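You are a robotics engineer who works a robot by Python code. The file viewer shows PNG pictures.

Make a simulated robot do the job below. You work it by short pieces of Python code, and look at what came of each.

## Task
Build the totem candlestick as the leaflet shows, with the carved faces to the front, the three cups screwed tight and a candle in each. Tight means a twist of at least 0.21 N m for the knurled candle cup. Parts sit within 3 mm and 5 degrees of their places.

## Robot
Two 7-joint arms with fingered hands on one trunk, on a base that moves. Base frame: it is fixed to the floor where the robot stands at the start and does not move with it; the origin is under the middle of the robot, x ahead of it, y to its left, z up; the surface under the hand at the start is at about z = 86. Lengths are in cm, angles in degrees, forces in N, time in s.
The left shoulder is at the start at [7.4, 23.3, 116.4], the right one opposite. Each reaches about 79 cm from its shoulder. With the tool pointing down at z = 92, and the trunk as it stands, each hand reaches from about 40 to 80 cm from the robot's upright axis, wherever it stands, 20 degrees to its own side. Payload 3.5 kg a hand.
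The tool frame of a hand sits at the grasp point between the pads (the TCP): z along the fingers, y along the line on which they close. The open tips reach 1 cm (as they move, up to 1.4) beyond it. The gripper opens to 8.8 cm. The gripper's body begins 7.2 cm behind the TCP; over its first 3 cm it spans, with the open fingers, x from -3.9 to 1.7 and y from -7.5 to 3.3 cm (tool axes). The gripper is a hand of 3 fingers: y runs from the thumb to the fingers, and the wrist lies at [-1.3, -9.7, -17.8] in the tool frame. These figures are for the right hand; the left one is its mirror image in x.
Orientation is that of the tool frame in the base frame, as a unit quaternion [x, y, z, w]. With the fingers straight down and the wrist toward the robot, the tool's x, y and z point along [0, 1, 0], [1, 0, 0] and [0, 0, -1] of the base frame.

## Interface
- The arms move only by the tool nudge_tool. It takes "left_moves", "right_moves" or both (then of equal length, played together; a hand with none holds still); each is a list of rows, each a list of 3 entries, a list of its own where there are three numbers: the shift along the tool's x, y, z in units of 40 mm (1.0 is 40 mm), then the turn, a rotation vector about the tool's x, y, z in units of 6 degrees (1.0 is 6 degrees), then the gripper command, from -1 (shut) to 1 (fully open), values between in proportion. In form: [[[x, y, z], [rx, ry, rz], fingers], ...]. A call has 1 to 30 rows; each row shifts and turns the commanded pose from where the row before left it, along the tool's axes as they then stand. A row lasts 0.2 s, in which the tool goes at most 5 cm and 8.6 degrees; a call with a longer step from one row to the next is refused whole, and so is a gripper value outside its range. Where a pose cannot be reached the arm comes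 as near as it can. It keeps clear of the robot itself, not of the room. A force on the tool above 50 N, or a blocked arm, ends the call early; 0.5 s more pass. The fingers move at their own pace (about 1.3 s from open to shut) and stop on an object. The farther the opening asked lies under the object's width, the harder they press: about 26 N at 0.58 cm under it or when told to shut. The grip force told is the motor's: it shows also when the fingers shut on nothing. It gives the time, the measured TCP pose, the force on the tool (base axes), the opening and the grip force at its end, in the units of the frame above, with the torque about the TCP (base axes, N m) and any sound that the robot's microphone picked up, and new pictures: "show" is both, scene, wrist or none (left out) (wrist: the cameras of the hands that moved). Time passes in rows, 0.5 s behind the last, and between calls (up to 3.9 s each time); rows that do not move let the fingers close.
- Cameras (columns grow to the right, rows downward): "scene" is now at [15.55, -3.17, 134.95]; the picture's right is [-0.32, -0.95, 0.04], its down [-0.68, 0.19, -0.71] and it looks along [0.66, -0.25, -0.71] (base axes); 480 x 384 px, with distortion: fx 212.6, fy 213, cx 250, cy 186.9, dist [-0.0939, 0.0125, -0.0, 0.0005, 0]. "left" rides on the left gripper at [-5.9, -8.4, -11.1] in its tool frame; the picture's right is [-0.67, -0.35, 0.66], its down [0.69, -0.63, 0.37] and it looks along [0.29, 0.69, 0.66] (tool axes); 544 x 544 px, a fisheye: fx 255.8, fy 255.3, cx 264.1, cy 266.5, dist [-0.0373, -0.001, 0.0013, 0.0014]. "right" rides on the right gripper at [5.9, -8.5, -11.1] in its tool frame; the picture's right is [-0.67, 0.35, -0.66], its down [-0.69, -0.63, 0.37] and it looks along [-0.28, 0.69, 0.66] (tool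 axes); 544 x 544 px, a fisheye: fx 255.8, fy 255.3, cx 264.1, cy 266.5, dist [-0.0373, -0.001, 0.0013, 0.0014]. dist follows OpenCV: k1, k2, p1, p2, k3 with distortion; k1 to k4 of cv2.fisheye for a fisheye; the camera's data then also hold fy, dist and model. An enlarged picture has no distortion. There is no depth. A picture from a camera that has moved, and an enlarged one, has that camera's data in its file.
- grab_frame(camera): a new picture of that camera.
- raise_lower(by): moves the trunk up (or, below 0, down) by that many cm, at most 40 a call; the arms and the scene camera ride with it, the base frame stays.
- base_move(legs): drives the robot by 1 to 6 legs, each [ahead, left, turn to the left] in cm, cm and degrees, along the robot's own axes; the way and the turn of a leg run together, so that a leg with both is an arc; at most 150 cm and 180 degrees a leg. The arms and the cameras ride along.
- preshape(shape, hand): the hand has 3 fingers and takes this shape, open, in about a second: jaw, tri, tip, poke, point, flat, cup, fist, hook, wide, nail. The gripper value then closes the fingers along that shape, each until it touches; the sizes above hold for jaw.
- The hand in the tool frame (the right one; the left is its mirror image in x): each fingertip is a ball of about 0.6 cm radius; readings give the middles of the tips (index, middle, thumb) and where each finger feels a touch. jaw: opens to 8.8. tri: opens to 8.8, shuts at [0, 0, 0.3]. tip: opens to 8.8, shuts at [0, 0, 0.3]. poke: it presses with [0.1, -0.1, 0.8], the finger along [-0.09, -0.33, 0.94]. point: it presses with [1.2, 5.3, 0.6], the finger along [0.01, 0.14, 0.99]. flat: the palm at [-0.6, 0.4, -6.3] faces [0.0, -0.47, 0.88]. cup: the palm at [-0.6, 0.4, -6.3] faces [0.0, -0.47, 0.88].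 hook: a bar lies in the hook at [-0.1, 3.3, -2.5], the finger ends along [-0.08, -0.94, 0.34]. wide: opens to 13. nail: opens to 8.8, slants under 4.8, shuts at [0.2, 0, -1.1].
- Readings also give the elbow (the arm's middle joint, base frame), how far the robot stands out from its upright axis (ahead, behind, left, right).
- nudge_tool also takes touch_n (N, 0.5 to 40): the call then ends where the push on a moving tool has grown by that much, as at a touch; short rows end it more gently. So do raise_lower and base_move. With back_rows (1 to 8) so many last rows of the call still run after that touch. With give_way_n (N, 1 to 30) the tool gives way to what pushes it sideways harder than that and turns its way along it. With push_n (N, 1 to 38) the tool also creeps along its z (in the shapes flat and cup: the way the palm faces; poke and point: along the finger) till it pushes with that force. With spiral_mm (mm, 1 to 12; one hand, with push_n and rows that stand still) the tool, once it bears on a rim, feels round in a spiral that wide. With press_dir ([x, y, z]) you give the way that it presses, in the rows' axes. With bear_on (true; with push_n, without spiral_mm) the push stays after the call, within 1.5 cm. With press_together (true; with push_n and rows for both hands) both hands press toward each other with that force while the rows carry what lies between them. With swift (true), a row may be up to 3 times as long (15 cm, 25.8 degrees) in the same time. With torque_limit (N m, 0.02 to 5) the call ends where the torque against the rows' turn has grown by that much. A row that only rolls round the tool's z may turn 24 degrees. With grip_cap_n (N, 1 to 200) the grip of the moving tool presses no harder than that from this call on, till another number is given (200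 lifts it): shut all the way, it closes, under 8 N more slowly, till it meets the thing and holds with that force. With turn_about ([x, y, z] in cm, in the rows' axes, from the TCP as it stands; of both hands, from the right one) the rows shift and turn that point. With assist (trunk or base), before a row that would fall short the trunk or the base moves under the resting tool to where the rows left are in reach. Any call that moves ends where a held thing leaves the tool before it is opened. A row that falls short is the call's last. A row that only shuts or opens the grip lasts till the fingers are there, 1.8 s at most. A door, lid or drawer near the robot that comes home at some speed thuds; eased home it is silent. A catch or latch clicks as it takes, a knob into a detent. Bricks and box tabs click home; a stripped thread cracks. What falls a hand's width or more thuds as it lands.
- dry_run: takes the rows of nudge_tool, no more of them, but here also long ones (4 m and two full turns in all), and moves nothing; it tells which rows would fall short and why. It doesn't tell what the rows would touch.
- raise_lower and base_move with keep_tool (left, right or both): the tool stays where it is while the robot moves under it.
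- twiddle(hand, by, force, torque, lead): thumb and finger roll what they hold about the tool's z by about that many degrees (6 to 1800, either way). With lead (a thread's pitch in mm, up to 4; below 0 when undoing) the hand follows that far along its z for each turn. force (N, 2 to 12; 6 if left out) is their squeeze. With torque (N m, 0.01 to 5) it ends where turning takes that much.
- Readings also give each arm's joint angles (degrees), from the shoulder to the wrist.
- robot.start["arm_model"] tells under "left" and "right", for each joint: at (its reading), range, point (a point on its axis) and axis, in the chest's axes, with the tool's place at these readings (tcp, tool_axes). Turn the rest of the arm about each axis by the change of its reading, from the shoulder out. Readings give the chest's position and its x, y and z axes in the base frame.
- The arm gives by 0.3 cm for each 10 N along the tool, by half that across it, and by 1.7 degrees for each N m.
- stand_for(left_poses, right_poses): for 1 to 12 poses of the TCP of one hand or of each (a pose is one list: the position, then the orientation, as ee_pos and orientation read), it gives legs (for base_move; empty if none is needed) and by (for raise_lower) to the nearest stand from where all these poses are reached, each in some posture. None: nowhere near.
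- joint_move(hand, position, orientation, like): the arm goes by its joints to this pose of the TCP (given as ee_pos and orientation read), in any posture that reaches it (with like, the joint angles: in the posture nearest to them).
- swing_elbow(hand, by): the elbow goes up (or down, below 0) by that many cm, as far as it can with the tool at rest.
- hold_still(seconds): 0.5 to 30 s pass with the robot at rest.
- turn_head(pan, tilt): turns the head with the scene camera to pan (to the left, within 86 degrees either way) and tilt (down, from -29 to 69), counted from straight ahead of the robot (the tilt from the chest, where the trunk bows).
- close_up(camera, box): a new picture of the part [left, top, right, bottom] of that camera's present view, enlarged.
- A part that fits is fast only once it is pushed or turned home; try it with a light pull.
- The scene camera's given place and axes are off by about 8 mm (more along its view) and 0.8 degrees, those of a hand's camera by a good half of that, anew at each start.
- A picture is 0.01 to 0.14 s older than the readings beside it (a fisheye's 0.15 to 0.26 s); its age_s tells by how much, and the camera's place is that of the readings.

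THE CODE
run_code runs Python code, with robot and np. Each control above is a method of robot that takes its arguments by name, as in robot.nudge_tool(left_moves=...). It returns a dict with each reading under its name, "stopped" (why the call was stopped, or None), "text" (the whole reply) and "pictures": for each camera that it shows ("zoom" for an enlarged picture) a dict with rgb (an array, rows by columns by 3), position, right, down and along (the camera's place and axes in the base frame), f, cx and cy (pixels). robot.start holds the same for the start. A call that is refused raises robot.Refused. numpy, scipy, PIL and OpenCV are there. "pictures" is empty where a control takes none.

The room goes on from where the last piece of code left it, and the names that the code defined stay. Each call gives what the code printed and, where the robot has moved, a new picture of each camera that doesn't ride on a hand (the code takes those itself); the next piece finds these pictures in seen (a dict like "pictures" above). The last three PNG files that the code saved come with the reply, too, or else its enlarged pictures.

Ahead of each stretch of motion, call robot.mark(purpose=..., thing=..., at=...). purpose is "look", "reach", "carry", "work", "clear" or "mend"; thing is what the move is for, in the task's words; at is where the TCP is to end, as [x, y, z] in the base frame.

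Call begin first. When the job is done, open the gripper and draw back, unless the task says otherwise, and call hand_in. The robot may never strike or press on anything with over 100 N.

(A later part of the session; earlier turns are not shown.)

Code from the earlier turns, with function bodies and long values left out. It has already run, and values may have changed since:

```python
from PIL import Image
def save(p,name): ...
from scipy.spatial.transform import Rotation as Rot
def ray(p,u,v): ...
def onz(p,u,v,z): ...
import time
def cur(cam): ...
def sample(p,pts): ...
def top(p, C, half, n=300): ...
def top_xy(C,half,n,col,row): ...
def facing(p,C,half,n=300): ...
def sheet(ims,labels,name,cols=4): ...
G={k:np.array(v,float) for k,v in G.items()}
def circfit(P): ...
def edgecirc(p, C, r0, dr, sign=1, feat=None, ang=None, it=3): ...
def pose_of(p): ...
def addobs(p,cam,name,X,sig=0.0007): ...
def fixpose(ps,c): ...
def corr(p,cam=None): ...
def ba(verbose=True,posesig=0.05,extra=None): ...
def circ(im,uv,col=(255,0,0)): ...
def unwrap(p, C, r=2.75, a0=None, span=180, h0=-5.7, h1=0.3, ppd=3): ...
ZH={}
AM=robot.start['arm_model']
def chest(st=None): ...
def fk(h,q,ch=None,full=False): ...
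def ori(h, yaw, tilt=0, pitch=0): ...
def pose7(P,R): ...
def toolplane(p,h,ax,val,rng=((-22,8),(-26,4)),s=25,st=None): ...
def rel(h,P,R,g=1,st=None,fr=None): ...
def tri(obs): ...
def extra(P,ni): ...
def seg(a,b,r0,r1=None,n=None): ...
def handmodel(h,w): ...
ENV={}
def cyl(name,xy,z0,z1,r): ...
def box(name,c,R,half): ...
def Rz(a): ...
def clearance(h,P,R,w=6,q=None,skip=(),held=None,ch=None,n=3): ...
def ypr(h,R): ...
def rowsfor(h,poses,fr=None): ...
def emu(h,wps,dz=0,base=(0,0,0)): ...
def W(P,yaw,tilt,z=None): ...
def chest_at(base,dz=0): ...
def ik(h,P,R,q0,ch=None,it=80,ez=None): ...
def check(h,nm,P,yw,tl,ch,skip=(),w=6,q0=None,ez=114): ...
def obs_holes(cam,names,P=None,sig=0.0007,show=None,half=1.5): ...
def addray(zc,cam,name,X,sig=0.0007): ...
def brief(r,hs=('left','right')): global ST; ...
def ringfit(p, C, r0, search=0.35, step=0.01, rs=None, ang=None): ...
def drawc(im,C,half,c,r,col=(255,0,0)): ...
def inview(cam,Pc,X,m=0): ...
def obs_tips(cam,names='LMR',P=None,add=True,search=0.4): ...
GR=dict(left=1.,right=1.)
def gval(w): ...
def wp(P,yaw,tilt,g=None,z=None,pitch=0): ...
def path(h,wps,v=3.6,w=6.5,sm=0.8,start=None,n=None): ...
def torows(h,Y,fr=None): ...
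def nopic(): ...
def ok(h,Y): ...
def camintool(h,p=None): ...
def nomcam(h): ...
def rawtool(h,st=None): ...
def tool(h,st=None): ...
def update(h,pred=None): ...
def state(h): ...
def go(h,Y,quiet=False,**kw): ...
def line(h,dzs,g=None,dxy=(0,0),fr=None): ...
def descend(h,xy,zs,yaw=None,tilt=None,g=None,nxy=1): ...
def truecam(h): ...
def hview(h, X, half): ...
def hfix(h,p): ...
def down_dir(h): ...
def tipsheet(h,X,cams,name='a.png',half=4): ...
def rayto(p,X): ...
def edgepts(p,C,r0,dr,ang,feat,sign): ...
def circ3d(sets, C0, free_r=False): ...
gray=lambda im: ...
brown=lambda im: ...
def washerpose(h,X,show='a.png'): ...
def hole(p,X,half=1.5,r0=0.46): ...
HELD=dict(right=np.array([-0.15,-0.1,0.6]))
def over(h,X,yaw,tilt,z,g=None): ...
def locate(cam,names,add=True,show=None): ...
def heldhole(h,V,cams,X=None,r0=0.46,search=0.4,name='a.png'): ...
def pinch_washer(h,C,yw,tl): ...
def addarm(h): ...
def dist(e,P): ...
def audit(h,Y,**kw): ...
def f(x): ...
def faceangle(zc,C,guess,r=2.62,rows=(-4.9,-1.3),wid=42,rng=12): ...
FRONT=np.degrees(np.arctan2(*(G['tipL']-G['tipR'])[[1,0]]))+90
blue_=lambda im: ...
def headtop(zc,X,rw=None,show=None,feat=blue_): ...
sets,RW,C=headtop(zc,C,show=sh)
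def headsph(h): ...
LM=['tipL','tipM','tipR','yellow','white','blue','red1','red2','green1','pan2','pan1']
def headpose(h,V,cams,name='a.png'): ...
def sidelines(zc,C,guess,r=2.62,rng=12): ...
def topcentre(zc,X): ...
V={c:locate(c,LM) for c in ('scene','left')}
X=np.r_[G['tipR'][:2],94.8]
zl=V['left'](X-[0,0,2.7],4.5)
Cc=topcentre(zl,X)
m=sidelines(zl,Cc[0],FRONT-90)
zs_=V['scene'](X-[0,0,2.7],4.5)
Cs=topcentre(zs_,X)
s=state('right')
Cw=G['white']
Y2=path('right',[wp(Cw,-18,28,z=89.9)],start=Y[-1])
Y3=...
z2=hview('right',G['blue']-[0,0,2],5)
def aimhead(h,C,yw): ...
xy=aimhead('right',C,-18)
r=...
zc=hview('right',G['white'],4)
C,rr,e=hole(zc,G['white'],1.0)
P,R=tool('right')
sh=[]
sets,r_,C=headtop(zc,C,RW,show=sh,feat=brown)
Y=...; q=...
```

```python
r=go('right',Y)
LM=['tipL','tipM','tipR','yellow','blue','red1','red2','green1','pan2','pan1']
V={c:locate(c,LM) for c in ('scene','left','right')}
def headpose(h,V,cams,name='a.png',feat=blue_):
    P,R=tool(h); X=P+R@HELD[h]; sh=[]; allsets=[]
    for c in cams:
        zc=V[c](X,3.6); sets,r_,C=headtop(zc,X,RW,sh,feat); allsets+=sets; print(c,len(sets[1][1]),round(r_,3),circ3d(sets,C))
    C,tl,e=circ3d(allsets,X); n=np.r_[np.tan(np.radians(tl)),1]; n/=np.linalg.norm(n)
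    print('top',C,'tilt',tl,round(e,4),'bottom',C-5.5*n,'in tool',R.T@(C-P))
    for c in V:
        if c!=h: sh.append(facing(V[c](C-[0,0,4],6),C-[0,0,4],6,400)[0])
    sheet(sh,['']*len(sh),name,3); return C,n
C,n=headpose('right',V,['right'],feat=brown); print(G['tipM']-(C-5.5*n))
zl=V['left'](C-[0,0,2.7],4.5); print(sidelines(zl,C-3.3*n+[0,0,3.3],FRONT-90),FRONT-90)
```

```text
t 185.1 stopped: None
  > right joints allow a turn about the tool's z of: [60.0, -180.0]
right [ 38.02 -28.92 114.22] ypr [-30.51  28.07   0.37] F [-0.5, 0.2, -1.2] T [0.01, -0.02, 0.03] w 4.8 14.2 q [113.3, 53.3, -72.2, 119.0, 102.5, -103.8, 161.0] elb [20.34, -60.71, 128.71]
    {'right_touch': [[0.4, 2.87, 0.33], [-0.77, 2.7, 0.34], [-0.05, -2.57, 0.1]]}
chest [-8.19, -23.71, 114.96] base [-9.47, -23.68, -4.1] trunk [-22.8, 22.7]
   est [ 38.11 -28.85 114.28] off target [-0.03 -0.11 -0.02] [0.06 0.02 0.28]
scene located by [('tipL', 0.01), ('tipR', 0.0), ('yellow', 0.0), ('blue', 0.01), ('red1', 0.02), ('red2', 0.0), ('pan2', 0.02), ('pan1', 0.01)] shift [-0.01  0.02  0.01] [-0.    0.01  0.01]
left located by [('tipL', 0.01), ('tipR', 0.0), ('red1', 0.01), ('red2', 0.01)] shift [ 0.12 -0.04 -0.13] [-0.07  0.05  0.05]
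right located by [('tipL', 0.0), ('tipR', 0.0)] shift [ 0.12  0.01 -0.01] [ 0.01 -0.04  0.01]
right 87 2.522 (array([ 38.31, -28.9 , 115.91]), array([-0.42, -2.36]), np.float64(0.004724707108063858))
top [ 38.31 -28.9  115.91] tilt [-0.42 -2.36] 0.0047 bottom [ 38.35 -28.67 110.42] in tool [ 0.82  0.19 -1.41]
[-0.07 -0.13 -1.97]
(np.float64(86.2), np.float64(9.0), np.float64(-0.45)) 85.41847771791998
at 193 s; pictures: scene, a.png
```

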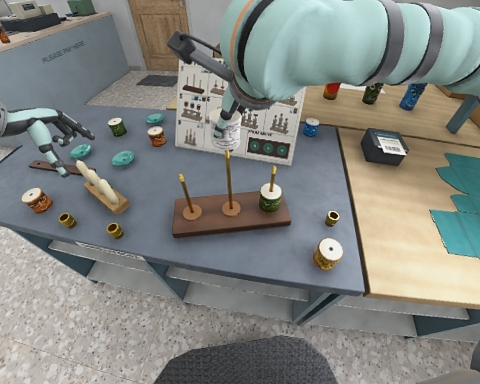

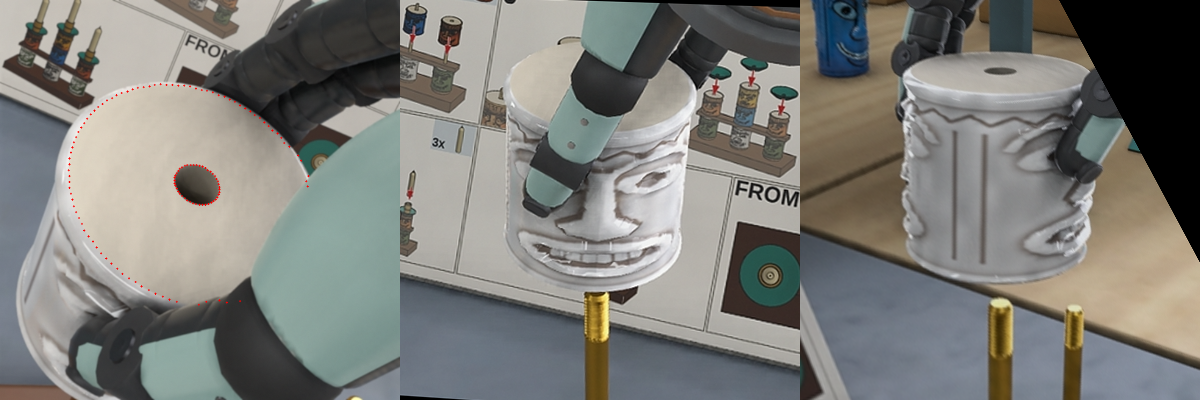

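```python
def aligned(h,C,n,rod,dyaw=0):
    P,R=tool(h); ax=np.cross(n,[0,0,1.]); Q=Rz(dyaw)@Rot.from_rotvec(ax).as_matrix()
    Pn=np.r_[rod[:2],C[2]]+Q@(P-C); return np.r_[Pn,ypr(h,Q@R),GR[h]]
def toward(h,e,zs,nxy=2):
    s=state(h); Y=[]
    for i,z in enumerate(zs): y=s+(e-s)*min(1,(i+1)/nxy); y[2]=z; Y.append(y)
    return np.array(Y)
e=aligned('right',C,n,G['tipM'],-0.8); print(e); zc_=e[2]-(C[2]-5.5-G['tipM'][2])
r=go('right',toward('right',e,zc_+np.array([1.5,1.0,0.5,0.2,-0.05,-0.3,-0.6,-1.0,-1.5,-2.1])),touch_n=4)
zseat=e[2]-(C[2]-95.0); print(zseat)
if not r['stopped']:
    e2=e.copy(); e2[2]=zseat+0.7
    Y=path('right',[e2],v=1.4,sm=1.0); audit('right',Y,skip=('base','rodM'),w=5,dry=False)
    if ok('right',Y): r=go('right',Y)
V={c:locate(c,LM) for c in ('scene','left')}
X=np.r_[G['tipM'][:2],tool('right')[0][2]+C[2]-e[2]]
zl=V['left'](X-[0,0,2.7],4.5); zs_=V['scene'](X-[0,0,2.7],4.5); print(sidelines(zl,X,FRONT-90),faceangle(zs_,X,FRONT,rows=(-4.9,-3.6)),FRONT)
sheet([facing(zs_,X-[0,0,3],5,400)[0],facing(zl,X-[0,0,3],5,400)[0]],['',''],'a.png')
```

```text
[ 38.07 -28.82 114.28 -30.83  25.77  -0.65  -1.  ]
t 197.3 stopped: None
  > right joints allow a turn about the tool's z of: [10.0, -80.0]
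right [ 38.1  -28.85 110.22] ypr [-30.85  25.72  -0.8 ] F [0.3, 0.1, -1.3] T [0.05, -0.02, -0.02] w 4.77 13.8 q [111.2, 50.8, -76.5, 120.8, 98.2, -104.7, 165.3] elb [21.76, -60.07, 127.25]
    {'right_touch': [[0.52, 2.85, 0.27], [-0.86, 2.73, 0.44], [-0.12, -2.5, 0.34]]}
chest [-8.17, -23.69, 114.96] base [-9.47, -23.68, -4.1] trunk [-22.8, 22.7]
   est [ 38.1  -28.83 110.2 ] off target [ 0.03 -0.01 -0.02] [-0.02 -0.04 -0.05]
93.36817014576519
right 15 rows; end q [  58.   29.  -51.  120.   65. -129.  154.] e 0.0 elbow [ 19. -58.  99.] [(1.3, 'body', 'rodM', 7), (3.1, 'fing', 'stackR', 14), (3.6, 'body', 'rodR', 10), (3.7, 'upper', 'yellow', 14), (3.8, 'fore', 'yellow', 14), (4.0, 'fing', 'rodR', 10)]
t 201.4 stopped: None
  > right joints allow a turn about the tool's z of: [0.0, -360.0]
right [ 38.09 -28.79  94.09] ypr [-30.99  25.79  -0.66] F [0.8, 0.4, -1.9] T [-0.01, 0.0, -0.01] w 4.77 14.1 q [90.7, 42.9, -85.0, 121.9, 71.0, -103.2, 172.9] elb [23.65, -59.48, 115.91]
    {'right_touch': [[0.49, 2.78, 0.33], [-0.77, 2.64, 0.43], [0.04, -2.53, 0.31]]}
chest [-8.19, -23.69, 114.95] base [-9.47, -23.68, -4.1] trunk [-22.8, 22.7]
   est [ 38.08 -28.82  94.06] off target [ 0.01  0.   -0.  ] [-0.08 -0.01 -0.  ]
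scene located by [('tipL', 0.01), ('tipM', 0.01), ('tipR', 0.0), ('yellow', 0.0), ('blue', 0.02), ('red1', 0.02), ('red2', 0.01), ('green1', 0.02), ('pan2', 0.02), ('pan1', 0.02)] shift [-0.02  0.02  0.01] [-0.    0.01  0.  ]
left located by [('tipL', 0.01), ('tipR', 0.0), ('red1', 0.01), ('red2', 0.01)] shift [ 0.12 -0.04 -0.13] [-0.07  0.05  0.04]
(np.float64(87.4), np.float64(9.0), np.float64(-0.49)) (np.float64(172.5), np.float64(0.27), 174) 175.41847771791998
at 206 s; pictures: scene, a.png
```

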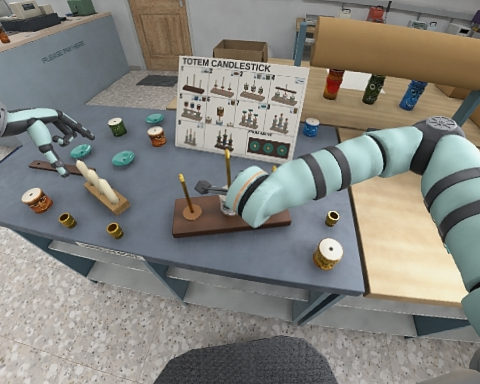

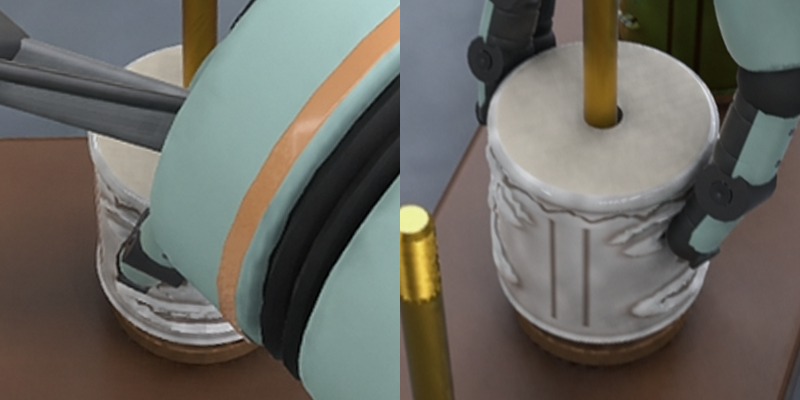

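```python
e=state('right'); Y=toward('right',e,[93.75,93.55,93.4,93.25,93.1,92.95,92.8])
if ok('right',Y):
    r=go('right',Y,touch_n=4)
    robot.mark(purpose='clear',thing='white head on the middle rod',at=list(map(float,tool('right')[0])))
    r=go('right',line('right',[0],g=gval(7.0)))
cyl('stackM',G['tipM'],88,95,2.85)
V={c:locate(c,LM) for c in ('left',)}
X=np.r_[G['tipM'][:2],95.0]; zl=V['left'](X-[0,0,2.7],4.5); print(sidelines(zl,X,FRONT-90))
Image.fromarray(facing(zl,X-[0,0,3],5,400)[0]).save('a.png')
for b in [(-7,-28,20),(-6,-26,15),(-8,-30,15),(-7,-27,10)]:
  for dz in (0,-8):
    ch=chest_at(b,dz); print(b,dz,'n',round(b[0]*.934-b[1]*.356,1))
    for yw,tl in ((-28,28),(-35,35)):
        check('right','blue',G['blue']-[0,0,1.6],yw,tl,ch,['blue'],q0=[70,50,-50,45,105,-50,30],ez=None,w=7)
```

```text
t 210.0 stopped: stopped in row 6 (right hand): the force on the tool changed by as much as was asked; the commanded pose now lies on the row's line, as far along as the tool got
  > right joints allow a turn about the tool's z of: [0.0, -360.0]
  > stopped in row 6 (right hand): the force on the tool changed by as much as was asked; the commanded pose now lies on the row's line, as far along as the tool got
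right [ 38.09 -28.68  93.35] ypr [-30.84  25.82  -0.86] F [0.0, 0.5, 0.1] T [-0.01, -0.03, -0.03] w 4.71 13.6 q [89.9, 42.3, -85.4, 121.5, 69.8, -103.1, 173.1] elb [24.01, -59.46, 115.65]
    {'right_touch': [[0.55, 2.69, 0.36], [-0.91, 2.74, 0.42], [0.06, -2.56, 0.22]]}
chest [-8.19, -23.7, 114.95] base [-9.47, -23.68, -4.1] trunk [-22.7, 22.8]
   est [ 38.01 -28.73  93.35] off target [-0.07  0.09  0.55] [ 0.02 -0.   -0.12]
t 211.4 stopped: None
  > right joints allow a turn about the tool's z of: [0.0, -360.0]
right [ 38.11 -28.69  93.3 ] ypr [-30.84  25.82  -0.86] F [-0.2, -0.8, -0.5] T [0.0, -0.02, -0.01] w 6.96 0.1 q [89.8, 42.3, -85.4, 121.5, 69.7, -103.1, 173.1] elb [23.97, -59.41, 114.97]
    {'right_mean force': [0.01, 0.04, -0.3]}
chest [-8.19, -23.7, 114.96] base [-9.47, -23.68, -4.1] trunk [-22.7, 22.8]
   est [ 38.02 -28.73  93.32] off target [ 0.01 -0.01 -0.03] [ 0.  0. -0.]
left located by [('tipL', 0.01), ('tipR', 0.0), ('red1', 0.01), ('red2', 0.01)] shift [ 0.12 -0.04 -0.12] [-0.06  0.05  0.05]
(np.float64(88.4), np.float64(9.0), np.float64(-0.5))
(-7, -28, 20) 0 n 3.4
r blue -28 28 [ 50.  78. -52.  54. 101. -37.  53.] 0.0 elbow [ 29. -69. 111.] [(1.4, 'body', 'blue'), (2.8, 'cam', 'leaflet'), (6.7, 'body', 'table')]
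r blue -35 35 [ 47.  81. -53.  59.  93. -29.  69.] 0.0 elbow [ 28. -70. 112.] [(1.3, 'body', 'blue'), (3.3, 'cam', 'leaflet'), (6.5, 'body', 'table')]
(-7, -28, 20) -8 n 3.4
r blue -28 28 [ 56.  85. -51.  58. 104. -46.  58.] 0.0 elbow [ 29. -70. 107.] [(1.4, 'body', 'blue'), (2.8, 'cam', 'leaflet'), (6.7, 'body', 'table')]
r blue -35 35 [ 52.  88. -53.  64.  98. -38.  72.] 0.0 elbow [ 28. -71. 108.] [(1.3, 'body', 'blue'), (3.3, 'cam', 'leaflet'), (6.5, 'body', 'table')]
(-6, -26, 15) 0 n 3.7
r blue -28 28 [ 55.  72. -51.  48. 102. -40.  48.] 0.0 elbow [ 29. -67. 110.] [(1.4, 'body', 'blue'), (2.8, 'cam', 'leaflet'), (6.7, 'body', 'table')]
r blue -35 35 [ 52.  74. -53.  54.  95. -32.  62.] 0.0 elbow [ 28. -68. 110.] [(1.3, 'body', 'blue'), (3.3, 'cam', 'leaflet'), (6.5, 'body', 'table')]
(-6, -26, 15) -8 n 3.7
r blue -28 28 [ 61.  78. -52.  53. 103. -50.  54.] 0.0 elbow [ 29. -68. 106.] [(1.4, 'body', 'blue'), (2.8, 'cam', 'leaflet'), (6.7, 'body', 'table')]
r blue -35 35 [ 58.  81. -52.  60.  98. -42.  67.] 0.0 elbow [ 27. -69. 106.] [(1.3, 'body', 'blue'), (3.3, 'cam', 'leaflet'), (6.5, 'body', 'table')]
(-8, -30, 15) 0 n 3.2
r blue -28 28 [ 60.  67. -54.  46.  96. -41.  53.] 0.0 elbow [ 29. -69. 110.] [(1.4, 'body', 'blue'), (2.8, 'cam', 'leaflet'), (6.7, 'body', 'table')]
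r blue -35 35 [ 57.  70. -56.  52.  88. -34.  70.] 0.0 elbow [ 28. -70. 110.] [(1.3, 'body', 'blue'), (3.3, 'cam', 'leaflet'), (6.5, 'body', 'table')]
(-8, -30, 15) -8 n 3.2
r blue -28 28 [ 66.  73. -54.  51.  98. -51.  59.] 0.0 elbow [ 29. -70. 106.] [(1.4, 'body', 'blue'), (2.8, 'cam', 'leaflet'), (6.7, 'body', 'table')]
r blue -35 35 [ 63.  76. -55.  58.  92. -43.  74.] 0.0 elbow [ 27. -71. 106.] [(1.3, 'body', 'blue'), (3.3, 'cam', 'leaflet'), (6.5, 'body', 'table')]
(-7, -27, 10) 0 n 3.1
r blue -28 28 [ 65.  59. -52.  35. 101. -44.  42.] 0.0 elbow [ 29. -65. 109.] [(1.4, 'body', 'blue'), (2.8, 'cam', 'leaflet'), (6.7, 'body', 'table')]
r blue -35 35 [ 62.  63. -54.  43.  94. -36.  57.] 0.0 elbow [ 28. -67. 109.] [(1.3, 'body', 'blue'), (3.3, 'cam', 'leaflet'), (6.5, 'body', 'table')]
(-7, -27, 10) -8 n 3.1
r blue -28 28 [ 71.  66. -53.  42. 101. -53.  51.] 0.0 elbow [ 29. -67. 105.] [(1.4, 'body', 'blue'), (2.8, 'cam', 'leaflet'), (6.7, 'body', 'table')]
r blue -35 35 [ 67.  69. -54.  50.  95. -45.  65.] 0.0 elbow [ 27. -69. 105.] [(1.3, 'body', 'blue'), (3.3, 'cam', 'leaflet'), (6.5, 'body', 'table')]
at 214 s; pictures: scene, a.png
```

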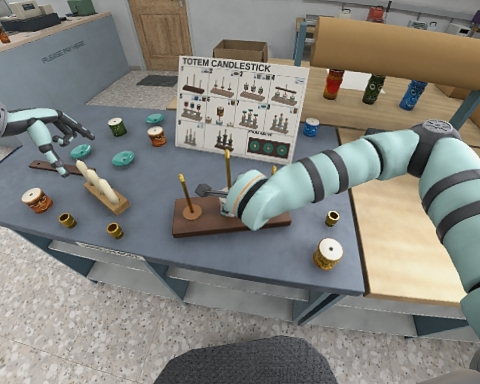

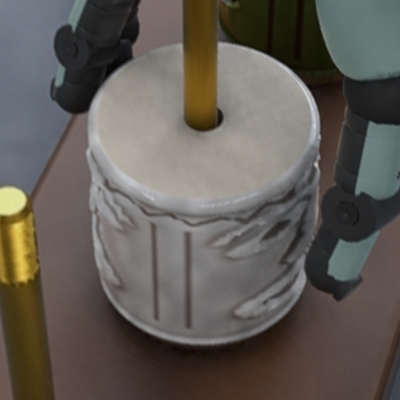

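```python
S=corr(cur('scene'),'scene')
for uv in ((300,324),(186,299),(95,281),(325,300),(290,310)):
    X=onz(S,*uv,0); print(uv,X,'n',X[0]*.934-X[1]*.356)
s=state('right'); ld=Rz(s[3]-90)[:,0]
robot.mark(purpose='reach',thing='blue head',at=[*map(float,G['blue'][:2]),90])
Y=path('right',[wp(s[:3]+ld*1.2+[0,0,4],s[3],26),wp(s[:3]+ld*4.5+[0,0,14],-26,26),wp([42,-48,109],-26,28),wp([57,-65,101],-30,30)],v=3.4)
q=audit('right',Y,skip=('base','stackM'),dry=False)
if ok('right',Y): r=go('right',Y)
V={c:locate(c,LM) for c in ('scene','left')}
ims=[]
for k in 'MR':
    X=np.r_[G['tip'+k][:2],95.0]; zs_=V['scene'](X-[0,0,2.7],4.5); Cs=topcentre(zs_,X); print(k,Cs,faceangle(zs_,X,FRONT),faceangle(zs_,Cs[0],FRONT)); ims.append(unwrap(zs_,X,r=2.62)[0])
sheet(ims,'MR','a.png')
```

```text
(300, 324) [ 16.45 -59.42   0.  ] n 36.518466157420384
(186, 299) [43.2   1.55  0.  ] n 39.796747750558836
(95, 281) [63.74 58.47  0.  ] n 38.719427477291205
(325, 300) [ 24.87 -78.48   0.  ] n 51.164622007377915
(290, 310) [ 24.69 -56.31   0.  ] n 43.110284064090834
right 19 rows; end q [ 58.  44.  -2.  65.  70. -85.  62.] e 0.0 elbow [ 17. -66. 104.] [(1.4, 'body', 'rodM', 0), (2.1, 'body', 'stackM', 0), (2.4, 'fing', 'rodM', 0), (2.6, 'body', 'rodR', 2), (2.6, 'fing', 'rodR', 2), (2.9, 'fing', 'stackR', 0)]
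t 221.2 stopped: None
  > right joints allow a turn about the tool's z of: [60.0, -60.0]
right [ 57.15 -64.95 100.96] ypr [-30.12  30.02   0.37] F [0.4, -0.3, -0.1] T [-0.01, 0.05, 0.02] w 6.97 0.0 q [75.6, 68.4, -60.7, 67.0, 96.4, -52.8, 67.6] elb [15.18, -71.33, 115.93]
chest [-8.1, -23.65, 114.97] base [-9.47, -23.68, -4.1] trunk [-22.7, 22.8]
   est [ 57.13 -64.98 101.01] off target [0.13 0.02 0.01] [-0.08 -0.01  0.26]
scene located by [('tipL', 0.01), ('tipM', 0.01), ('tipR', 0.01), ('yellow', 0.0), ('blue', 0.01), ('red1', 0.03), ('red2', 0.0), ('pan2', 0.01), ('pan1', 0.02)] shift [-0.01  0.02  0.  ] [0.   0.01 0.  ]
left located by [('tipL', 0.02), ('tipM', 0.0), ('tipR', 0.01), ('red1', 0.01), ('red2', 0.01)] shift [ 0.02 -0.03 -0.1 ] [-0.14  0.07 -0.05]
M (array([ 38.08, -28.8 ,  95.  ]), np.float64(2.72646183720064), np.float64(0.004041687301092445), np.int64(70)) (np.float64(176.6), np.float64(0.81), 174) (np.float64(176.3), np.float64(0.84), 174)
R (array([ 37.39, -38.77,  95.  ]), np.float64(2.54934795928358), np.float64(0.005307008223891074), np.int64(113)) (np.float64(174.8), np.float64(0.33), 157) (np.float64(173.6), np.float64(0.45), 157)
at 226 s; pictures: scene, a.png
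```

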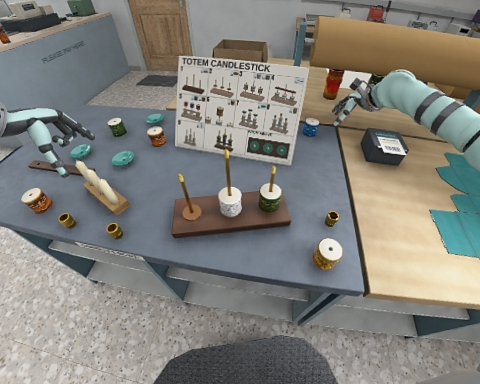

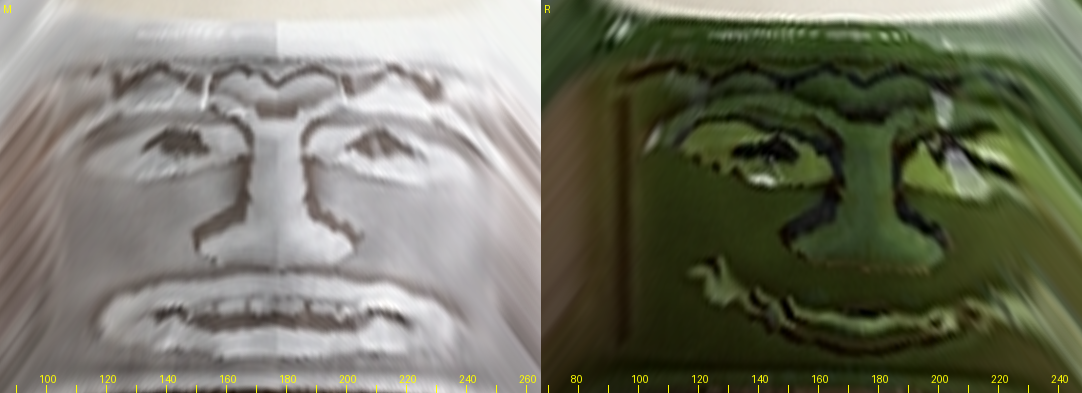

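```python
r=brief(robot.base_move(legs=[[1.8,-4.0,18]],keep_tool='right')); update('right'); update('left')
V={c:locate(c,['tipL','tipM','tipR','yellow','blue','red1','red2']) for c in ('scene','right')}
zc=hview('right',G['blue'],3.5); C,rr,e=hole(zc,G['blue'],1.0); print(C-G['blue'],rr,e)
z2=V['right'](G['blue']-[0,0,2.7],4.5); print(faceangle(z2,G['blue'],150))
xy=aimhead('right',C,-30)
Y=path('right',[wp(xy-[3,0.6],-30,30,z=97.5),wp(xy,-30,30,z=95),wp(xy,-30,30,z=90)],v=2.8)
q=audit('right',Y,skip=('blue',))
save(cur('right'),'a.png')
```

```text
t 231.6 stopped: None
left [ 32.58   8.77 110.92] ypr [ 8.72 20.27 -0.09] F [-0.4, -0.5, -0.5] T [0.02, -0.01, -0.01] w 8.2 0.0 q [63.1, 90.6, -32.9, 117.7, 114.2, -74.5, 70.1] elb [-3.2, 27.01, 120.25]
right [ 57.54 -64.13 101.06] ypr [-29.4   29.93   0.23] F [-0.5, 0.2, 0.3] T [0.01, 0.02, 0.0] w 6.97 0.0 q [58.7, 105.1, -63.8, 96.1, 91.5, -37.4, 84.7] elb [17.33, -75.59, 122.92]
chest [-6.23, -27.19, 115.08] base [-7.42, -27.42, 14.7] trunk [-22.7, 22.8]
scene located by [('tipL', 0.01), ('tipM', 0.01), ('tipR', 0.01), ('yellow', 0.0), ('blue', 0.01), ('red1', 0.01), ('red2', 0.0)] shift [-0.04  0.02 -0.  ] [0.   0.01 0.  ]
right located by [('blue', 0.0)] shift [-0.02  0.02 -0.02] [0.01 0.01 0.01]
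[-0.04 -0.04  0.  ] 0.4616248462495642 0.002137464512006443
(np.float64(150.3), np.float64(0.65), 165)
right 10 rows; end q [ 61.  68. -60.  42. 106. -37.  47.] e 0.0 elbow [ 29. -67. 111.] [(1.4, 'body', 'blue', 9), (3.1, 'cam', 'leaflet', 7), (6.7, 'body', 'table', 9), (7.1, 'fing', 'leaflet', 3), (8.5, 'body', 'leaflet', 3), (9.4, 'cam', 'blue', 9)]
    every row is in reach
right fingertips at the last pose, as now bent (base frame): [[74.1, -67.2, 89.9], [73.5, -68.3, 89.2], [66.8, -63.6, 89.8]]
at 235 s; pictures: scene, a.png
```

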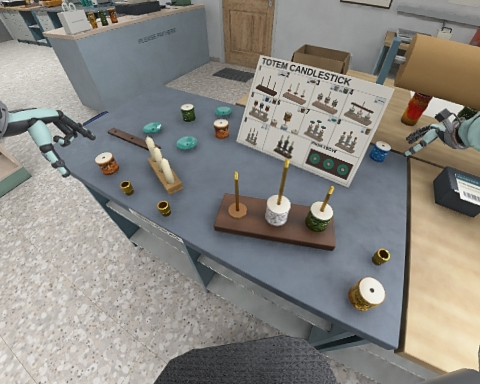

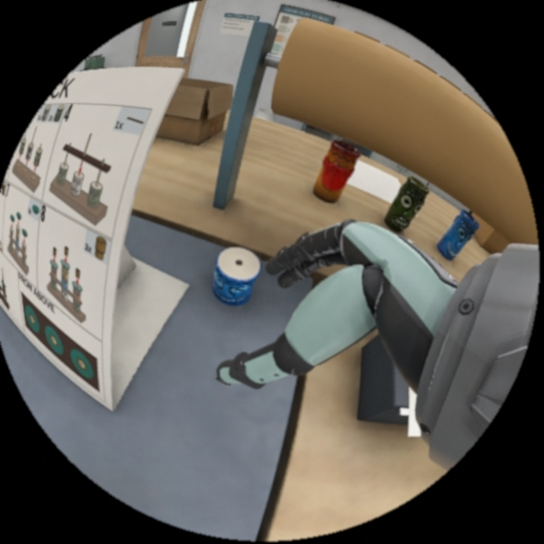

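```python
Sc=corr(cur('scene'),'scene'); Rc=corr(cur('right'),'right')
TR,eT=tri([ray(Sc,396,87),ray(Rc,185,70)]); BR,eB=tri([ray(Sc,350,188),ray(Rc,113,410)]); print(TR,eT,BR,eB)
if np.linalg.norm(TR-[67.4,-58.4,112.3])<1.3 and np.linalg.norm(BR-[54.7,-52.3,86])<1.5:
    r=go('right',Y)
    if not r['stopped']: r=go('right',line('right',[0]*5,g=-1),grip_cap_n=14)
    zc=hview('right',G['blue'],4); C,rr,e=hole(zc,G['blue'],1.0); P,R=tool('right'); print(C,rr,e,R.T@(C-P)); HELD['right']=R.T@(C-P)
    BLUE=(150.0-state('right')[3]); print(BLUE)
    Image.fromarray(zc['rgb']).save('a.png')
```

```text
[ 66.98 -57.99 112.77] 0.2798859848144501 [ 53.22 -51.53  86.87] 0.1830021321742117
at 237 s; pictures: none, as the robot has not moved
```

```python
r=go('right',Y)
if not r['stopped'] and np.linalg.norm(tool('right')[0]-Y[-1][:3])<0.5: r=go('right',line('right',[0]*5,g=-1),grip_cap_n=14)
zc=hview('right',G['blue'],4); C,rr,e=hole(zc,G['blue'],1.0); P,R=tool('right'); print(C,rr,e,R.T@(C-P)); HELD['right']=R.T@(C-P)
BLUE=(150.0-state('right')[3]); print(BLUE)
Image.fromarray(zc['rgb']).resize((400,400)).save('a.png')
ENV.pop('blue'); ENV.pop('left arm',None); ENV.pop('right arm',None)
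QL=[65,50,-55,90,80,-70,90]
for b in [(2,1,-32),(0,2,-40),(1,3,-36)]:
    ch=chest_at(b,0); print(b,'n',round(b[0]*.934-b[1]*.356,1))
    check('left','green1',G['green1']-[0,0,1.6],5,28,ch,['green1'],q0=QL,ez=None,w=7)
    check('left','rodL',[*G['tipL'][:2],93.3],17,28,ch,['rodL'],q0=QL,ez=108)
    check('left','rodLtop',[*G['tipL'][:2],109],17,28,ch,['rodL'],q0=QL,ez=116)
    check('left','pan3',G['pan3']+[0,0,1],0,0,ch,['pan3'],q0=QL,ez=None,w=8.5)
    check('left','pan3',G['pan3']+[0,0,1],10,28,ch,['pan3'],q0=QL,ez=None,w=8.5)
    check('left','red1',G['red1']-[0,0,1.6],10,20,ch,['red1'],q0=QL,ez=None,w=7)
    check('left','red2',G['red2']-[0,0,1.6],25,10,ch,['red2'],q0=QL,ez=112,w=7)
    check('left','bar',(G['barM']+G['barL'])/2,-22,0,ch,[],q0=QL,ez=112,w=4.5)
    check('left','barput',[*(G['tipM']+G['tipL'])[:2]/2,95.6],-4.6,0,ch,[],q0=QL,ez=112,w=4.5)
    check('right','rodM',[*G['tipM'][:2],99.8],-5,28,ch,['rodM'],q0=QL,ez=112)
    check('right','yellow',G['yellow']-[0,0,1.6],-40,10,ch,['yellow'],q0=QL,ez=112)
```

```text
t 241.6 stopped: None
  > right joints allow a turn about the tool's z of: [40.0, -30.0]
right [ 70.62 -65.87  90.04] ypr [-29.7   30.03  -0.01] F [0.6, 0.2, 0.5] T [-0.02, -0.01, -0.02] w 6.97 0.1 q [60.0, 68.6, -57.5, 43.1, 104.5, -37.3, 47.2] elb [28.79, -67.25, 110.59]
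chest [-6.18, -27.13, 115.09] base [-7.42, -27.41, 14.7] trunk [-22.7, 22.8]
   est [ 70.47 -65.82  89.99] off target [ 0.18 -0.1  -0.01] [ 0.19  0.   -0.01]
t 243.8 stopped: None
  > right joints allow a turn about the tool's z of: [40.0, -30.0]
right [ 70.63 -65.87  90.04] ypr [-29.7   30.03  -0.01] F [0.6, 0.8, 0.5] T [-0.02, 0.04, 0.0] w 4.65 14.2 q [60.0, 68.6, -57.6, 43.2, 104.4, -37.2, 47.3] elb [28.79, -67.25, 110.59]
    {'right_mean force': [-0.11, 0.03, 0.06], 'right_touch': [[0.53, 2.57, 0.24], [-0.91, 2.28, 0.29], [-0.03, -2.97, 0.4]]}
chest [-6.17, -27.14, 115.09] base [-7.42, -27.41, 14.7] trunk [-22.7, 22.8]
   est [ 70.55 -65.86  89.99] off target [ 0.08 -0.04 -0.  ] [ 0.06 -0.   -0.  ]
[ 70.53 -65.6   91.6 ] 0.4637283446089134 0.0012913404376677928 [ 1.   -0.14 -1.29]
179.75480548527992
(2, 1, -32) n 1.5
l green1 5 28 [ 56.  64. -42.  49.  92. -46.  50.] 0.0 elbow [ 48.  27. 108.] [(1.3, 'body', 'green1'), (6.7, 'body', 'table'), (8.8, 'body', 'pan1')]
l rodL 17 28 [  96.   36.  -90.  128.   96. -132.  171.] 17.5 elbow [ 49.   6. 117.] [(1.5, 'body', 'rodL'), (5.7, 'fing', 'stackM'), (6.2, 'cam', 'rodL')]
l rodLtop 17 28 [ 151.   40. -114.  128.  110.  -83.  171.] 8.3 elbow [ 36.   9. 142.] [(8.2, 'fing', 'rodM'), (9.4, 'body', 'rodL'), (10.5, 'body', 'rodM')]
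l pan3 0 0 [ 81.  30. -71.   3.  84. -50.  44.] 7.6 elbow [ 48.   6. 109.] [(3.0, 'body', 'pan3'), (4.6, 'fore', 'can2'), (4.6, 'upper', 'can2')]
l pan3 10 28 [ 76.  33. -63.   3. 104. -38.  39.] 6.8 elbow [ 48.   8. 107.] [(2.6, 'body', 'pan3'), (2.8, 'fore', 'can1'), (2.8, 'fore', 'can2')]
l red1 10 20 [ 64.  58. -54.  79.  63. -73. 110.] 0.0 elbow [ 50.  22. 108.] [(1.5, 'body', 'red1'), (3.8, 'fore', 'can1'), (5.4, 'fore', 'can2')]
l red2 25 10 [ 118.  141. -142.  142.   51.  -73.  122.] 0.0 elbow [ 25.  47. 118.] [(1.6, 'body', 'red2'), (7.1, 'body', 'table'), (8.9, 'fing', 'cup1')]
l bar -22 0 [-11.  87.   3.  85.  99. -43.  14.] 0.0 elbow [ 35.  44. 113.] [(4.1, 'fing', 'pan1'), (4.2, 'body', 'table'), (6.9, 'body', 'pan1')]
l barput -4.6 0 [  98.   26.  -80.  107.  111. -134.  171.] 1.8 elbow [ 46.   1. 117.] [(1.8, 'body', 'rodL'), (1.9, 'fing', 'stackM'), (2.7, 'body', 'rodM')]
r rodM -5 28 [ 69.  61. -52. 118.  94. -62.  70.] 0.0 elbow [  3. -52. 111.] [(1.5, 'body', 'rodM'), (3.6, 'fing', 'stackM'), (4.2, 'body', 'rodR')]
r yellow -40 10 [ 18.  88. -24. 132.  65. -65.  90.] 0.0 elbow [-17. -51. 113.] [(1.7, 'body', 'yellow'), (5.0, 'fing', 'cup3'), (7.1, 'body', 'table')]
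(0, 2, -40) n -0.7
l green1 5 28 [ 48.  73. -41.  49.  99. -43.  47.] 0.0 elbow [ 48.  26. 110.] [(1.3, 'body', 'green1'), (6.7, 'body', 'table'), (8.8, 'body', 'pan1')]
l rodL 17 28 [  94.   46.  -90.  132.   97. -133.  171.] 18.1 elbow [ 49.   5. 117.] [(1.5, 'body', 'rodL'), (5.7, 'fing', 'stackM'), (6.2, 'cam', 'rodL')]
l rodLtop 17 28 [ 151.   48. -119.  131.  110.  -86.  171.] 9.0 elbow [ 37.   8. 141.] [(8.2, 'fing', 'rodM'), (9.4, 'body', 'rodL'), (10.5, 'body', 'rodM')]
l pan3 0 0 [ 78.  39. -68.   3.  85. -51.  41.] 6.9 elbow [ 48.   5. 109.] [(3.0, 'body', 'pan3'), (4.6, 'upper', 'can3'), (4.7, 'upper', 'can2')]
l pan3 10 28 [ 72.  42. -71.   3. 120. -38.  35.] 6.2 elbow [ 49.   8. 107.] [(2.5, 'fore', 'can2'), (2.6, 'body', 'pan3'), (2.6, 'fore', 'can1')]
l red1 10 20 [ 58.  68. -52.  81.  65. -70. 111.] 0.0 elbow [ 50.  22. 110.] [(1.5, 'body', 'red1'), (4.3, 'fore', 'can1'), (5.6, 'fing', 'leaflet')]
l red2 25 10 [ 108.  146. -135.  141.   50.  -68.  119.] 2.2 elbow [ 25.  45. 119.] [(1.6, 'body', 'red2'), (7.1, 'body', 'table'), (8.9, 'fing', 'cup1')]
l bar -22 0 [ 114.  116. -146.   84.  139.  -17.  -23.] 5.0 elbow [ 39.  38. 123.] [(4.1, 'fing', 'pan1'), (4.2, 'body', 'table'), (6.9, 'body', 'pan1')]
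l barput -4.6 0 [  96.   36.  -81.  111.  111. -133.  171.] 2.4 elbow [ 47.   0. 118.] [(1.8, 'body', 'rodL'), (1.9, 'fing', 'stackM'), (2.7, 'body', 'rodM')]
r rodM -5 28 [ 77.  48. -58. 103.  98. -62.  61.] 0.0 elbow [  2. -49. 111.] [(1.5, 'body', 'rodM'), (3.6, 'fing', 'stackM'), (4.2, 'body', 'rodR')]
r yellow -40 10 [ 52.  79. -55. 122.  67. -65.  88.] 0.0 elbow [-17. -50. 112.] [(1.7, 'body', 'yellow'), (5.0, 'fing', 'cup3'), (7.1, 'body', 'table')]
(1, 3, -36) n -0.1
l green1 5 28 [ 54.  67. -42.  50.  92. -45.  52.] 0.0 elbow [ 49.  27. 109.] [(1.3, 'body', 'green1'), (6.7, 'body', 'table'), (8.8, 'body', 'pan1')]
l rodL 17 28 [  95.   38.  -89.  127.   97. -132.  171.] 17.3 elbow [ 49.   6. 117.] [(1.5, 'body', 'rodL'), (5.7, 'fing', 'stackM'), (6.2, 'cam', 'rodL')]
l rodLtop 17 28 [ 151.   42. -116.  126.  111.  -84.  171.] 8.2 elbow [ 36.   9. 141.] [(8.2, 'fing', 'rodM'), (9.4, 'body', 'rodL'), (10.5, 'body', 'rodM')]
l pan3 0 0 [ 80.  33. -71.   3.  84. -51.  45.] 7.6 elbow [ 48.   6. 109.] [(3.0, 'body', 'pan3'), (4.6, 'fore', 'can2'), (4.6, 'upper', 'can2')]
l pan3 10 28 [ 75.  36. -63.   3. 104. -38.  40.] 6.9 elbow [ 48.   9. 107.] [(2.6, 'body', 'pan3'), (2.6, 'fore', 'can1'), (2.8, 'fore', 'can2')]
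l red1 10 20 [ 62.  60. -54.  78.  64. -73. 111.] 0.0 elbow [ 50.  23. 109.] [(1.5, 'body', 'red1'), (3.9, 'fore', 'can1'), (5.6, 'fing', 'leaflet')]
l red2 25 10 [ 115.  143. -140.  142.   51.  -74.  125.] 0.0 elbow [ 25.  47. 118.] [(1.6, 'body', 'red2'), (7.1, 'body', 'table'), (8.9, 'fing', 'cup1')]
l bar -22 0 [-20.  86.  11.  86.  97. -43.  16.] 0.0 elbow [ 36.  45. 113.] [(4.1, 'fing', 'pan1'), (4.2, 'body', 'table'), (6.9, 'body', 'pan1')]
l barput -4.6 0 [  96.   28.  -79.  105.  110. -135.  171.] 1.6 elbow [ 46.   1. 117.] [(1.8, 'body', 'rodL'), (1.9, 'fing', 'stackM'), (2.7, 'body', 'rodM')]
r rodM -5 28 [ 72.  56. -55. 109.  98. -62.  62.] 0.0 elbow [  2. -49. 111.] [(1.5, 'body', 'rodM'), (3.6, 'fing', 'stackM'), (4.2, 'body', 'rodR')]
r yellow -40 10 [ 38.  85. -42. 125.  67. -62.  86.] 0.0 elbow [-17. -49. 113.] [(1.7, 'body', 'yellow'), (5.0, 'fing', 'cup3'), (7.1, 'body', 'table')]
at 244 s; pictures: scene, a.png
```

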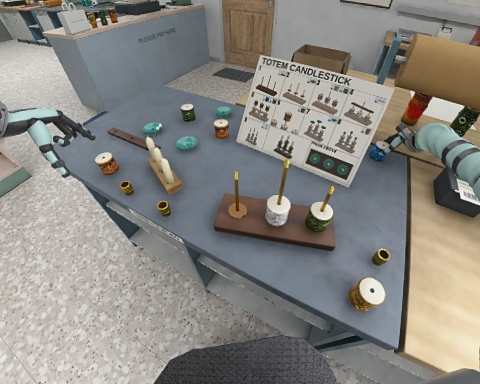

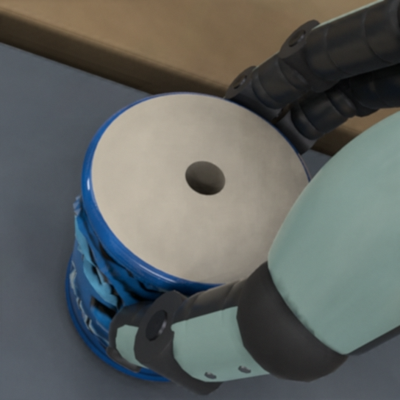

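```python
def rod_(a,th):
    K=np.array([[0,-a[2],a[1]],[a[2],0,-a[0]],[-a[1],a[0],0]]); return np.eye(3)+np.sin(th)[:,None,None]*K+(1-np.cos(th))[:,None,None]*(K@K)
def bfk(h,Q):
    m=AM[h]; N=len(Q); R=np.tile(np.eye(3),(N,1,1)); t=np.zeros((N,3)); pts=[];axs=[]
    for i in range(7):
        a=np.array(m['axis'][i]); a/=np.linalg.norm(a); p=np.array(m['point'][i]); pts.append(R@p+t); axs.append(R@a)
        Ri=rod_(a,np.radians(Q[:,i]-m['at'][i])); t=np.einsum('nij,nj->ni',R,p-Ri@p)+t; R=R@Ri
    return R@np.array(m['tcp'])+t,R@np.array(m['tool_axes']).T,np.stack(pts,1),np.stack(axs,1)
def bik(h,P,R,ez,it=45):
    lo,hi=np.array(AM[h]['range']).T; lo=lo.copy(); hi=hi.copy(); hi[1]=100; hi[5]=-8
    N=len(P); Q=np.tile([70.,55,-60,90,80,-70,100],(N,1)); up=chest(robot.start)[1][2]
    for _ in range(it):
        p,r,pts,axs=bfk(h,Q); e=np.c_[P-p,20*Rot.from_matrix(R@r.transpose(0,2,1)).as_rotvec()]
        J=np.concatenate([np.cross(axs,p[:,None]-pts),20*axs],2).transpose(0,2,1)
        Ji=J.transpose(0,2,1)@np.linalg.inv(J@J.transpose(0,2,1)+0.7*np.eye(6)); Nn=np.eye(7)-Ji@J
        m=np.minimum(Q-lo,hi-Q); g=np.where(m<18,np.sign((lo+hi)/2-Q)*(18-m)/18,0)*0.25
        je=np.c_[np.cross(axs[:,:3],pts[:,3:4]-pts[:,:3])@up,np.zeros((N,4))]; n=np.einsum('nij,nj->ni',Nn,je); n/=np.linalg.norm(n,axis=1,keepdims=True)+1e-6
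        g=g+np.clip((ez-pts[:,3]@up)*0.01,-.1,.1)[:,None]*n
        dq=np.degrees(np.einsum('nij,nj->ni',Ji,e)+np.einsum('nij,nj->ni',Nn,g)); dq*=np.minimum(1,15/np.abs(dq).max(1,keepdims=True))
        Q=np.clip(Q+dq,lo+.5,hi-.5)
    return Q,np.linalg.norm(e,axis=1),pts[:,3]@up+114.9
def score(h,stands,poses):
    # margin (degrees-like) of each pose at each stand
    Ps=[];Rs=[]
    for b in stands:
        c,Rc_=chest_at(b[:3],b[3] if len(b)>3 else 0)
        for p in poses: Ps.append(Rc_.T@(np.array(p[:3])-c)); Rs.append(Rc_.T@ori(h,*p[3:5]))
    dz=np.repeat([b[3] if len(b)>3 else 0 for b in stands],len(poses))
    Q,e,el=bik(h,np.array(Ps),np.array(Rs),-3-dz); el=el+dz
    lo,hi=np.array(AM[h]['range']).T; hi=hi.copy(); lo=lo.copy(); hi[1]=100; hi[5]=-8; lo[3]=20
    m=np.minimum(Q-lo,hi-Q).min(1); m=np.minimum(m,(el-102)*3)-10*np.maximum(e-0.3,0)
    return m.reshape(len(stands),len(poses))
nn=np.array([.934,-.356]); tt=np.array([.356,.934])
stands=[(*(n_*nn+t_*tt),hd) for n_ in (-2,4) for t_ in (-4,2,8,14,20,26) for hd in (-10,-20,-30,-40,-50)]
def task(h,stands,pick,places,d,yaws,tilts):
    best=np.full(len(stands),-99.); arg=[None]*len(stands)
    combos=[(y,t) for y in yaws for t in tilts]; poses=[]
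    for y,t in combos: poses+=[[*pick,y,t]]+[[*p,y+d,t] for p in places]
    m=score(h,stands,poses).reshape(len(stands),len(combos),-1).min(2); i=m.argmax(1)
    return m.max(1),[combos[k] for k in i]
L,M,Rr=[G['tip'+k][:2] for k in 'LMR']; t0=time.time()
T=dict(g1=task('left',stands,G['green1']-[0,0,1.6],[[*L,93.3],[*L,109]],12,range(-60,21,10),[24]),
 bar=task('left',stands,(G['barM']+G['barL'])/2,[[*(L+M)/2,95.6],[*(L+M)/2,111]],17,[-21.7],[0,15]),
 r1L=task('left',stands,G['red1']-[0,0,1.6],[[*L,99.8],[*L,109]],-55,range(-30,41,15),[0,20]),
 r1R=task('left',stands,G['red1']-[0,0,1.6],[[*Rr,99.8],[*Rr,109]],-55,range(-30,41,15),[0,20]),
 r2L=task('left',stands,G['red2']-[0,0,1.6],[[*L,99.8],[*L,109]],-50,range(-30,61,15),[0,20]),
 r2Rr=task('right',stands,G['red2']-[0,0,1.6],[[*Rr,99.8],[*Rr,109]],-50,range(-15,76,15),[0,20]),
 r1Rr=task('right',stands,G['red1']-[0,0,1.6],[[*Rr,99.8],[*Rr,109]],-55,range(-30,61,15),[0,20]),
 blue=task('right',stands,[*M,114],[[*M,99.8]],0,[-4],[30]),
 yel=task('right',stands,G['yellow']-[0,0,1.6],[[*M,105.3],[*M,114]],15,range(-90,1,15),[0,20]))
print(time.time()-t0)
for i,b in enumerate(stands):
    if T['g1'][0][i]>-5: print(np.round(b,0),' '.join(f'{k}:{v[0][i]:.0f}{v[1][i]}' for k,v in T.items()))
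```

```text
12.110839128494263
[  1.   8. -50.] g1:-0(-30, 24) bar:-18(-21.7, 0) r1L:21(-30, 20) r1R:29(0, 0) r2L:2(-15, 0) r2Rr:-255(0, 20) r1Rr:-261(-30, 20) blue:30(-4, 30) yel:30(-30, 0)
[  3.  14. -40.] g1:-3(-30, 24) bar:5(-21.7, 0) r1L:30(-15, 0) r1R:16(0, 20) r2L:11(-30, 20) r2Rr:-68(30, 20) r1Rr:-98(-30, 20) blue:30(-4, 30) yel:21(-15, 20)
[  3.  14. -50.] g1:0(-40, 24) bar:-3(-21.7, 0) r1L:26(-30, 0) r1R:30(15, 20) r2L:1(-15, 20) r2Rr:-134(15, 20) r1Rr:-192(60, 0) blue:30(-4, 30) yel:30(-30, 0)
[  5.  19. -40.] g1:13(-30, 24) bar:10(-21.7, 0) r1L:30(-15, 0) r1R:-29(30, 20) r2L:4(-30, 20) r2Rr:10(15, 20) r1Rr:-107(15, 0) blue:30(-4, 30) yel:22(0, 0)
[  5.  19. -50.] g1:18(-40, 24) bar:3(-21.7, 0) r1L:30(-15, 0) r1R:16(0, 20) r2L:1(-30, 20) r2Rr:-39(0, 20) r1Rr:-187(0, 20) blue:30(-4, 30) yel:30(-45, 0)
[  7.  25. -30.] g1:9(-10, 24) bar:-39(-21.7, 15) r1L:0(0, 20) r1R:-132(15, 20) r2L:3(-30, 20) r2Rr:29(45, 20) r1Rr:-54(-30, 20) blue:24(-4, 30) yel:17(0, 0)
[  7.  25. -40.] g1:18(-30, 24) bar:7(-21.7, 15) r1L:30(0, 20) r1R:-84(30, 20) r2L:-13(-30, 20) r2Rr:22(15, 20) r1Rr:-100(-30, 0) blue:28(-4, 30) yel:26(0, 0)
[  7.  25. -50.] g1:21(-40, 24) bar:7(-21.7, 0) r1L:30(-15, 0) r1R:-20(0, 20) r2L:-45(-30, 20) r2Rr:10(15, 20) r1Rr:-105(-30, 20) blue:28(-4, 30) yel:30(-90, 20)
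[  7.   6. -30.] g1:2(-30, 24) bar:-1(-21.7, 0) r1L:30(-30, 20) r1R:20(0, 20) r2L:13(-30, 20) r2Rr:-39(15, 20) r1Rr:-55(0, 0) blue:23(-4, 30) yel:17(0, 0)
[  7.   6. -40.] g1:8(-40, 24) bar:-21(-21.7, 0) r1L:22(-30, 20) r1R:30(15, 20) r2L:10(-30, 20) r2Rr:-120(30, 20) r1Rr:-130(-30, 20) blue:30(-4, 30) yel:17(0, 20)
[  7.   6. -50.] g1:1(-50, 24) bar:-25(-21.7, 0) r1L:12(-30, 20) r1R:24(0, 0) r2L:-56(15, 20) r2Rr:-238(15, 20) r1Rr:-151(-30, 20) blue:30(-4, 30) yel:28(0, 20)
[  9.  12. -20.] g1:0(-20, 24) bar:9(-21.7, 0) r1L:30(0, 20) r1R:-66(-15, 20) r2L:8(-30, 20) r2Rr:17(75, 0) r1Rr:11(-15, 20) blue:17(-4, 30) yel:18(0, 20)
[  9.  12. -30.] g1:10(-40, 24) bar:3(-21.7, 0) r1L:30(-15, 0) r1R:9(0, 20) r2L:5(-30, 20) r2Rr:12(30, 20) r1Rr:-14(-30, 20) blue:21(-4, 30) yel:17(-30, 20)
[  9.  12. -40.] g1:16(-50, 24) bar:-7(-21.7, 0) r1L:30(-30, 20) r1R:22(0, 20) r2L:-37(-15, 20) r2Rr:-1(15, 20) r1Rr:-89(-30, 20) blue:30(-4, 30) yel:18(0, 20)
[  9.  12. -50.] g1:11(-60, 24) bar:-17(-21.7, 0) r1L:20(-30, 20) r1R:27(-15, 0) r2L:-89(45, 0) r2Rr:-117(15, 20) r1Rr:-151(45, 0) blue:30(-4, 30) yel:26(-15, 20)
[ 11.  17. -20.] g1:8(-20, 24) bar:2(-21.7, 15) r1L:25(-15, 20) r1R:-141(0, 20) r2L:2(-30, 20) r2Rr:17(15, 20) r1Rr:17(0, 20) blue:17(-4, 30) yel:18(-15, 0)
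[ 11.  17. -30.] g1:20(-40, 24) bar:7(-21.7, 0) r1L:30(-30, 0) r1R:-61(-15, 20) r2L:-21(-30, 20) r2Rr:20(60, 0) r1Rr:-0(-30, 20) blue:19(-4, 30) yel:18(-45, 20)
[ 11.  17. -40.] g1:18(-50, 24) bar:3(-21.7, 0) r1L:30(-15, 0) r1R:6(0, 20) r2L:-52(-30, 20) r2Rr:13(15, 20) r1Rr:-46(-15, 20) blue:30(-4, 30) yel:17(-15, 20)
[ 11.  17. -50.] g1:18(-50, 24) bar:-9(-21.7, 0) r1L:29(-30, 0) r1R:23(0, 20) r2L:-115(30, 0) r2Rr:2(15, 20) r1Rr:-123(-30, 20) blue:30(-4, 30) yel:27(0, 0)
[ 13.  23. -20.] g1:7(-20, 24) bar:-124(-21.7, 15) r1L:14(-15, 20) r1R:-219(0, 20) r2L:-18(0, 0) r2Rr:18(0, 20) r1Rr:18(0, 20) blue:17(-4, 30) yel:18(-45, 20)
[ 13.  23. -30.] g1:20(-40, 24) bar:-43(-21.7, 15) r1L:26(-15, 20) r1R:-113(-30, 20) r2L:-68(-30, 20) r2Rr:22(75, 0) r1Rr:18(-30, 20) blue:18(-4, 30) yel:18(-75, 20)
[ 13.  23. -40.] g1:26(-50, 24) bar:6(-21.7, 15) r1L:30(-30, 0) r1R:-48(15, 20) r2L:-106(-30, 20) r2Rr:24(30, 20) r1Rr:-24(-30, 20) blue:26(-4, 30) yel:18(0, 0)
[ 13.  23. -50.] g1:21(-50, 24) bar:4(-21.7, 0) r1L:30(-15, 0) r1R:-13(0, 20) r2L:-137(-30, 20) r2Rr:14(15, 20) r1Rr:-101(-30, 20) blue:28(-4, 30) yel:28(0, 0)
at 244 s; pictures: none, as the robot has not moved
```

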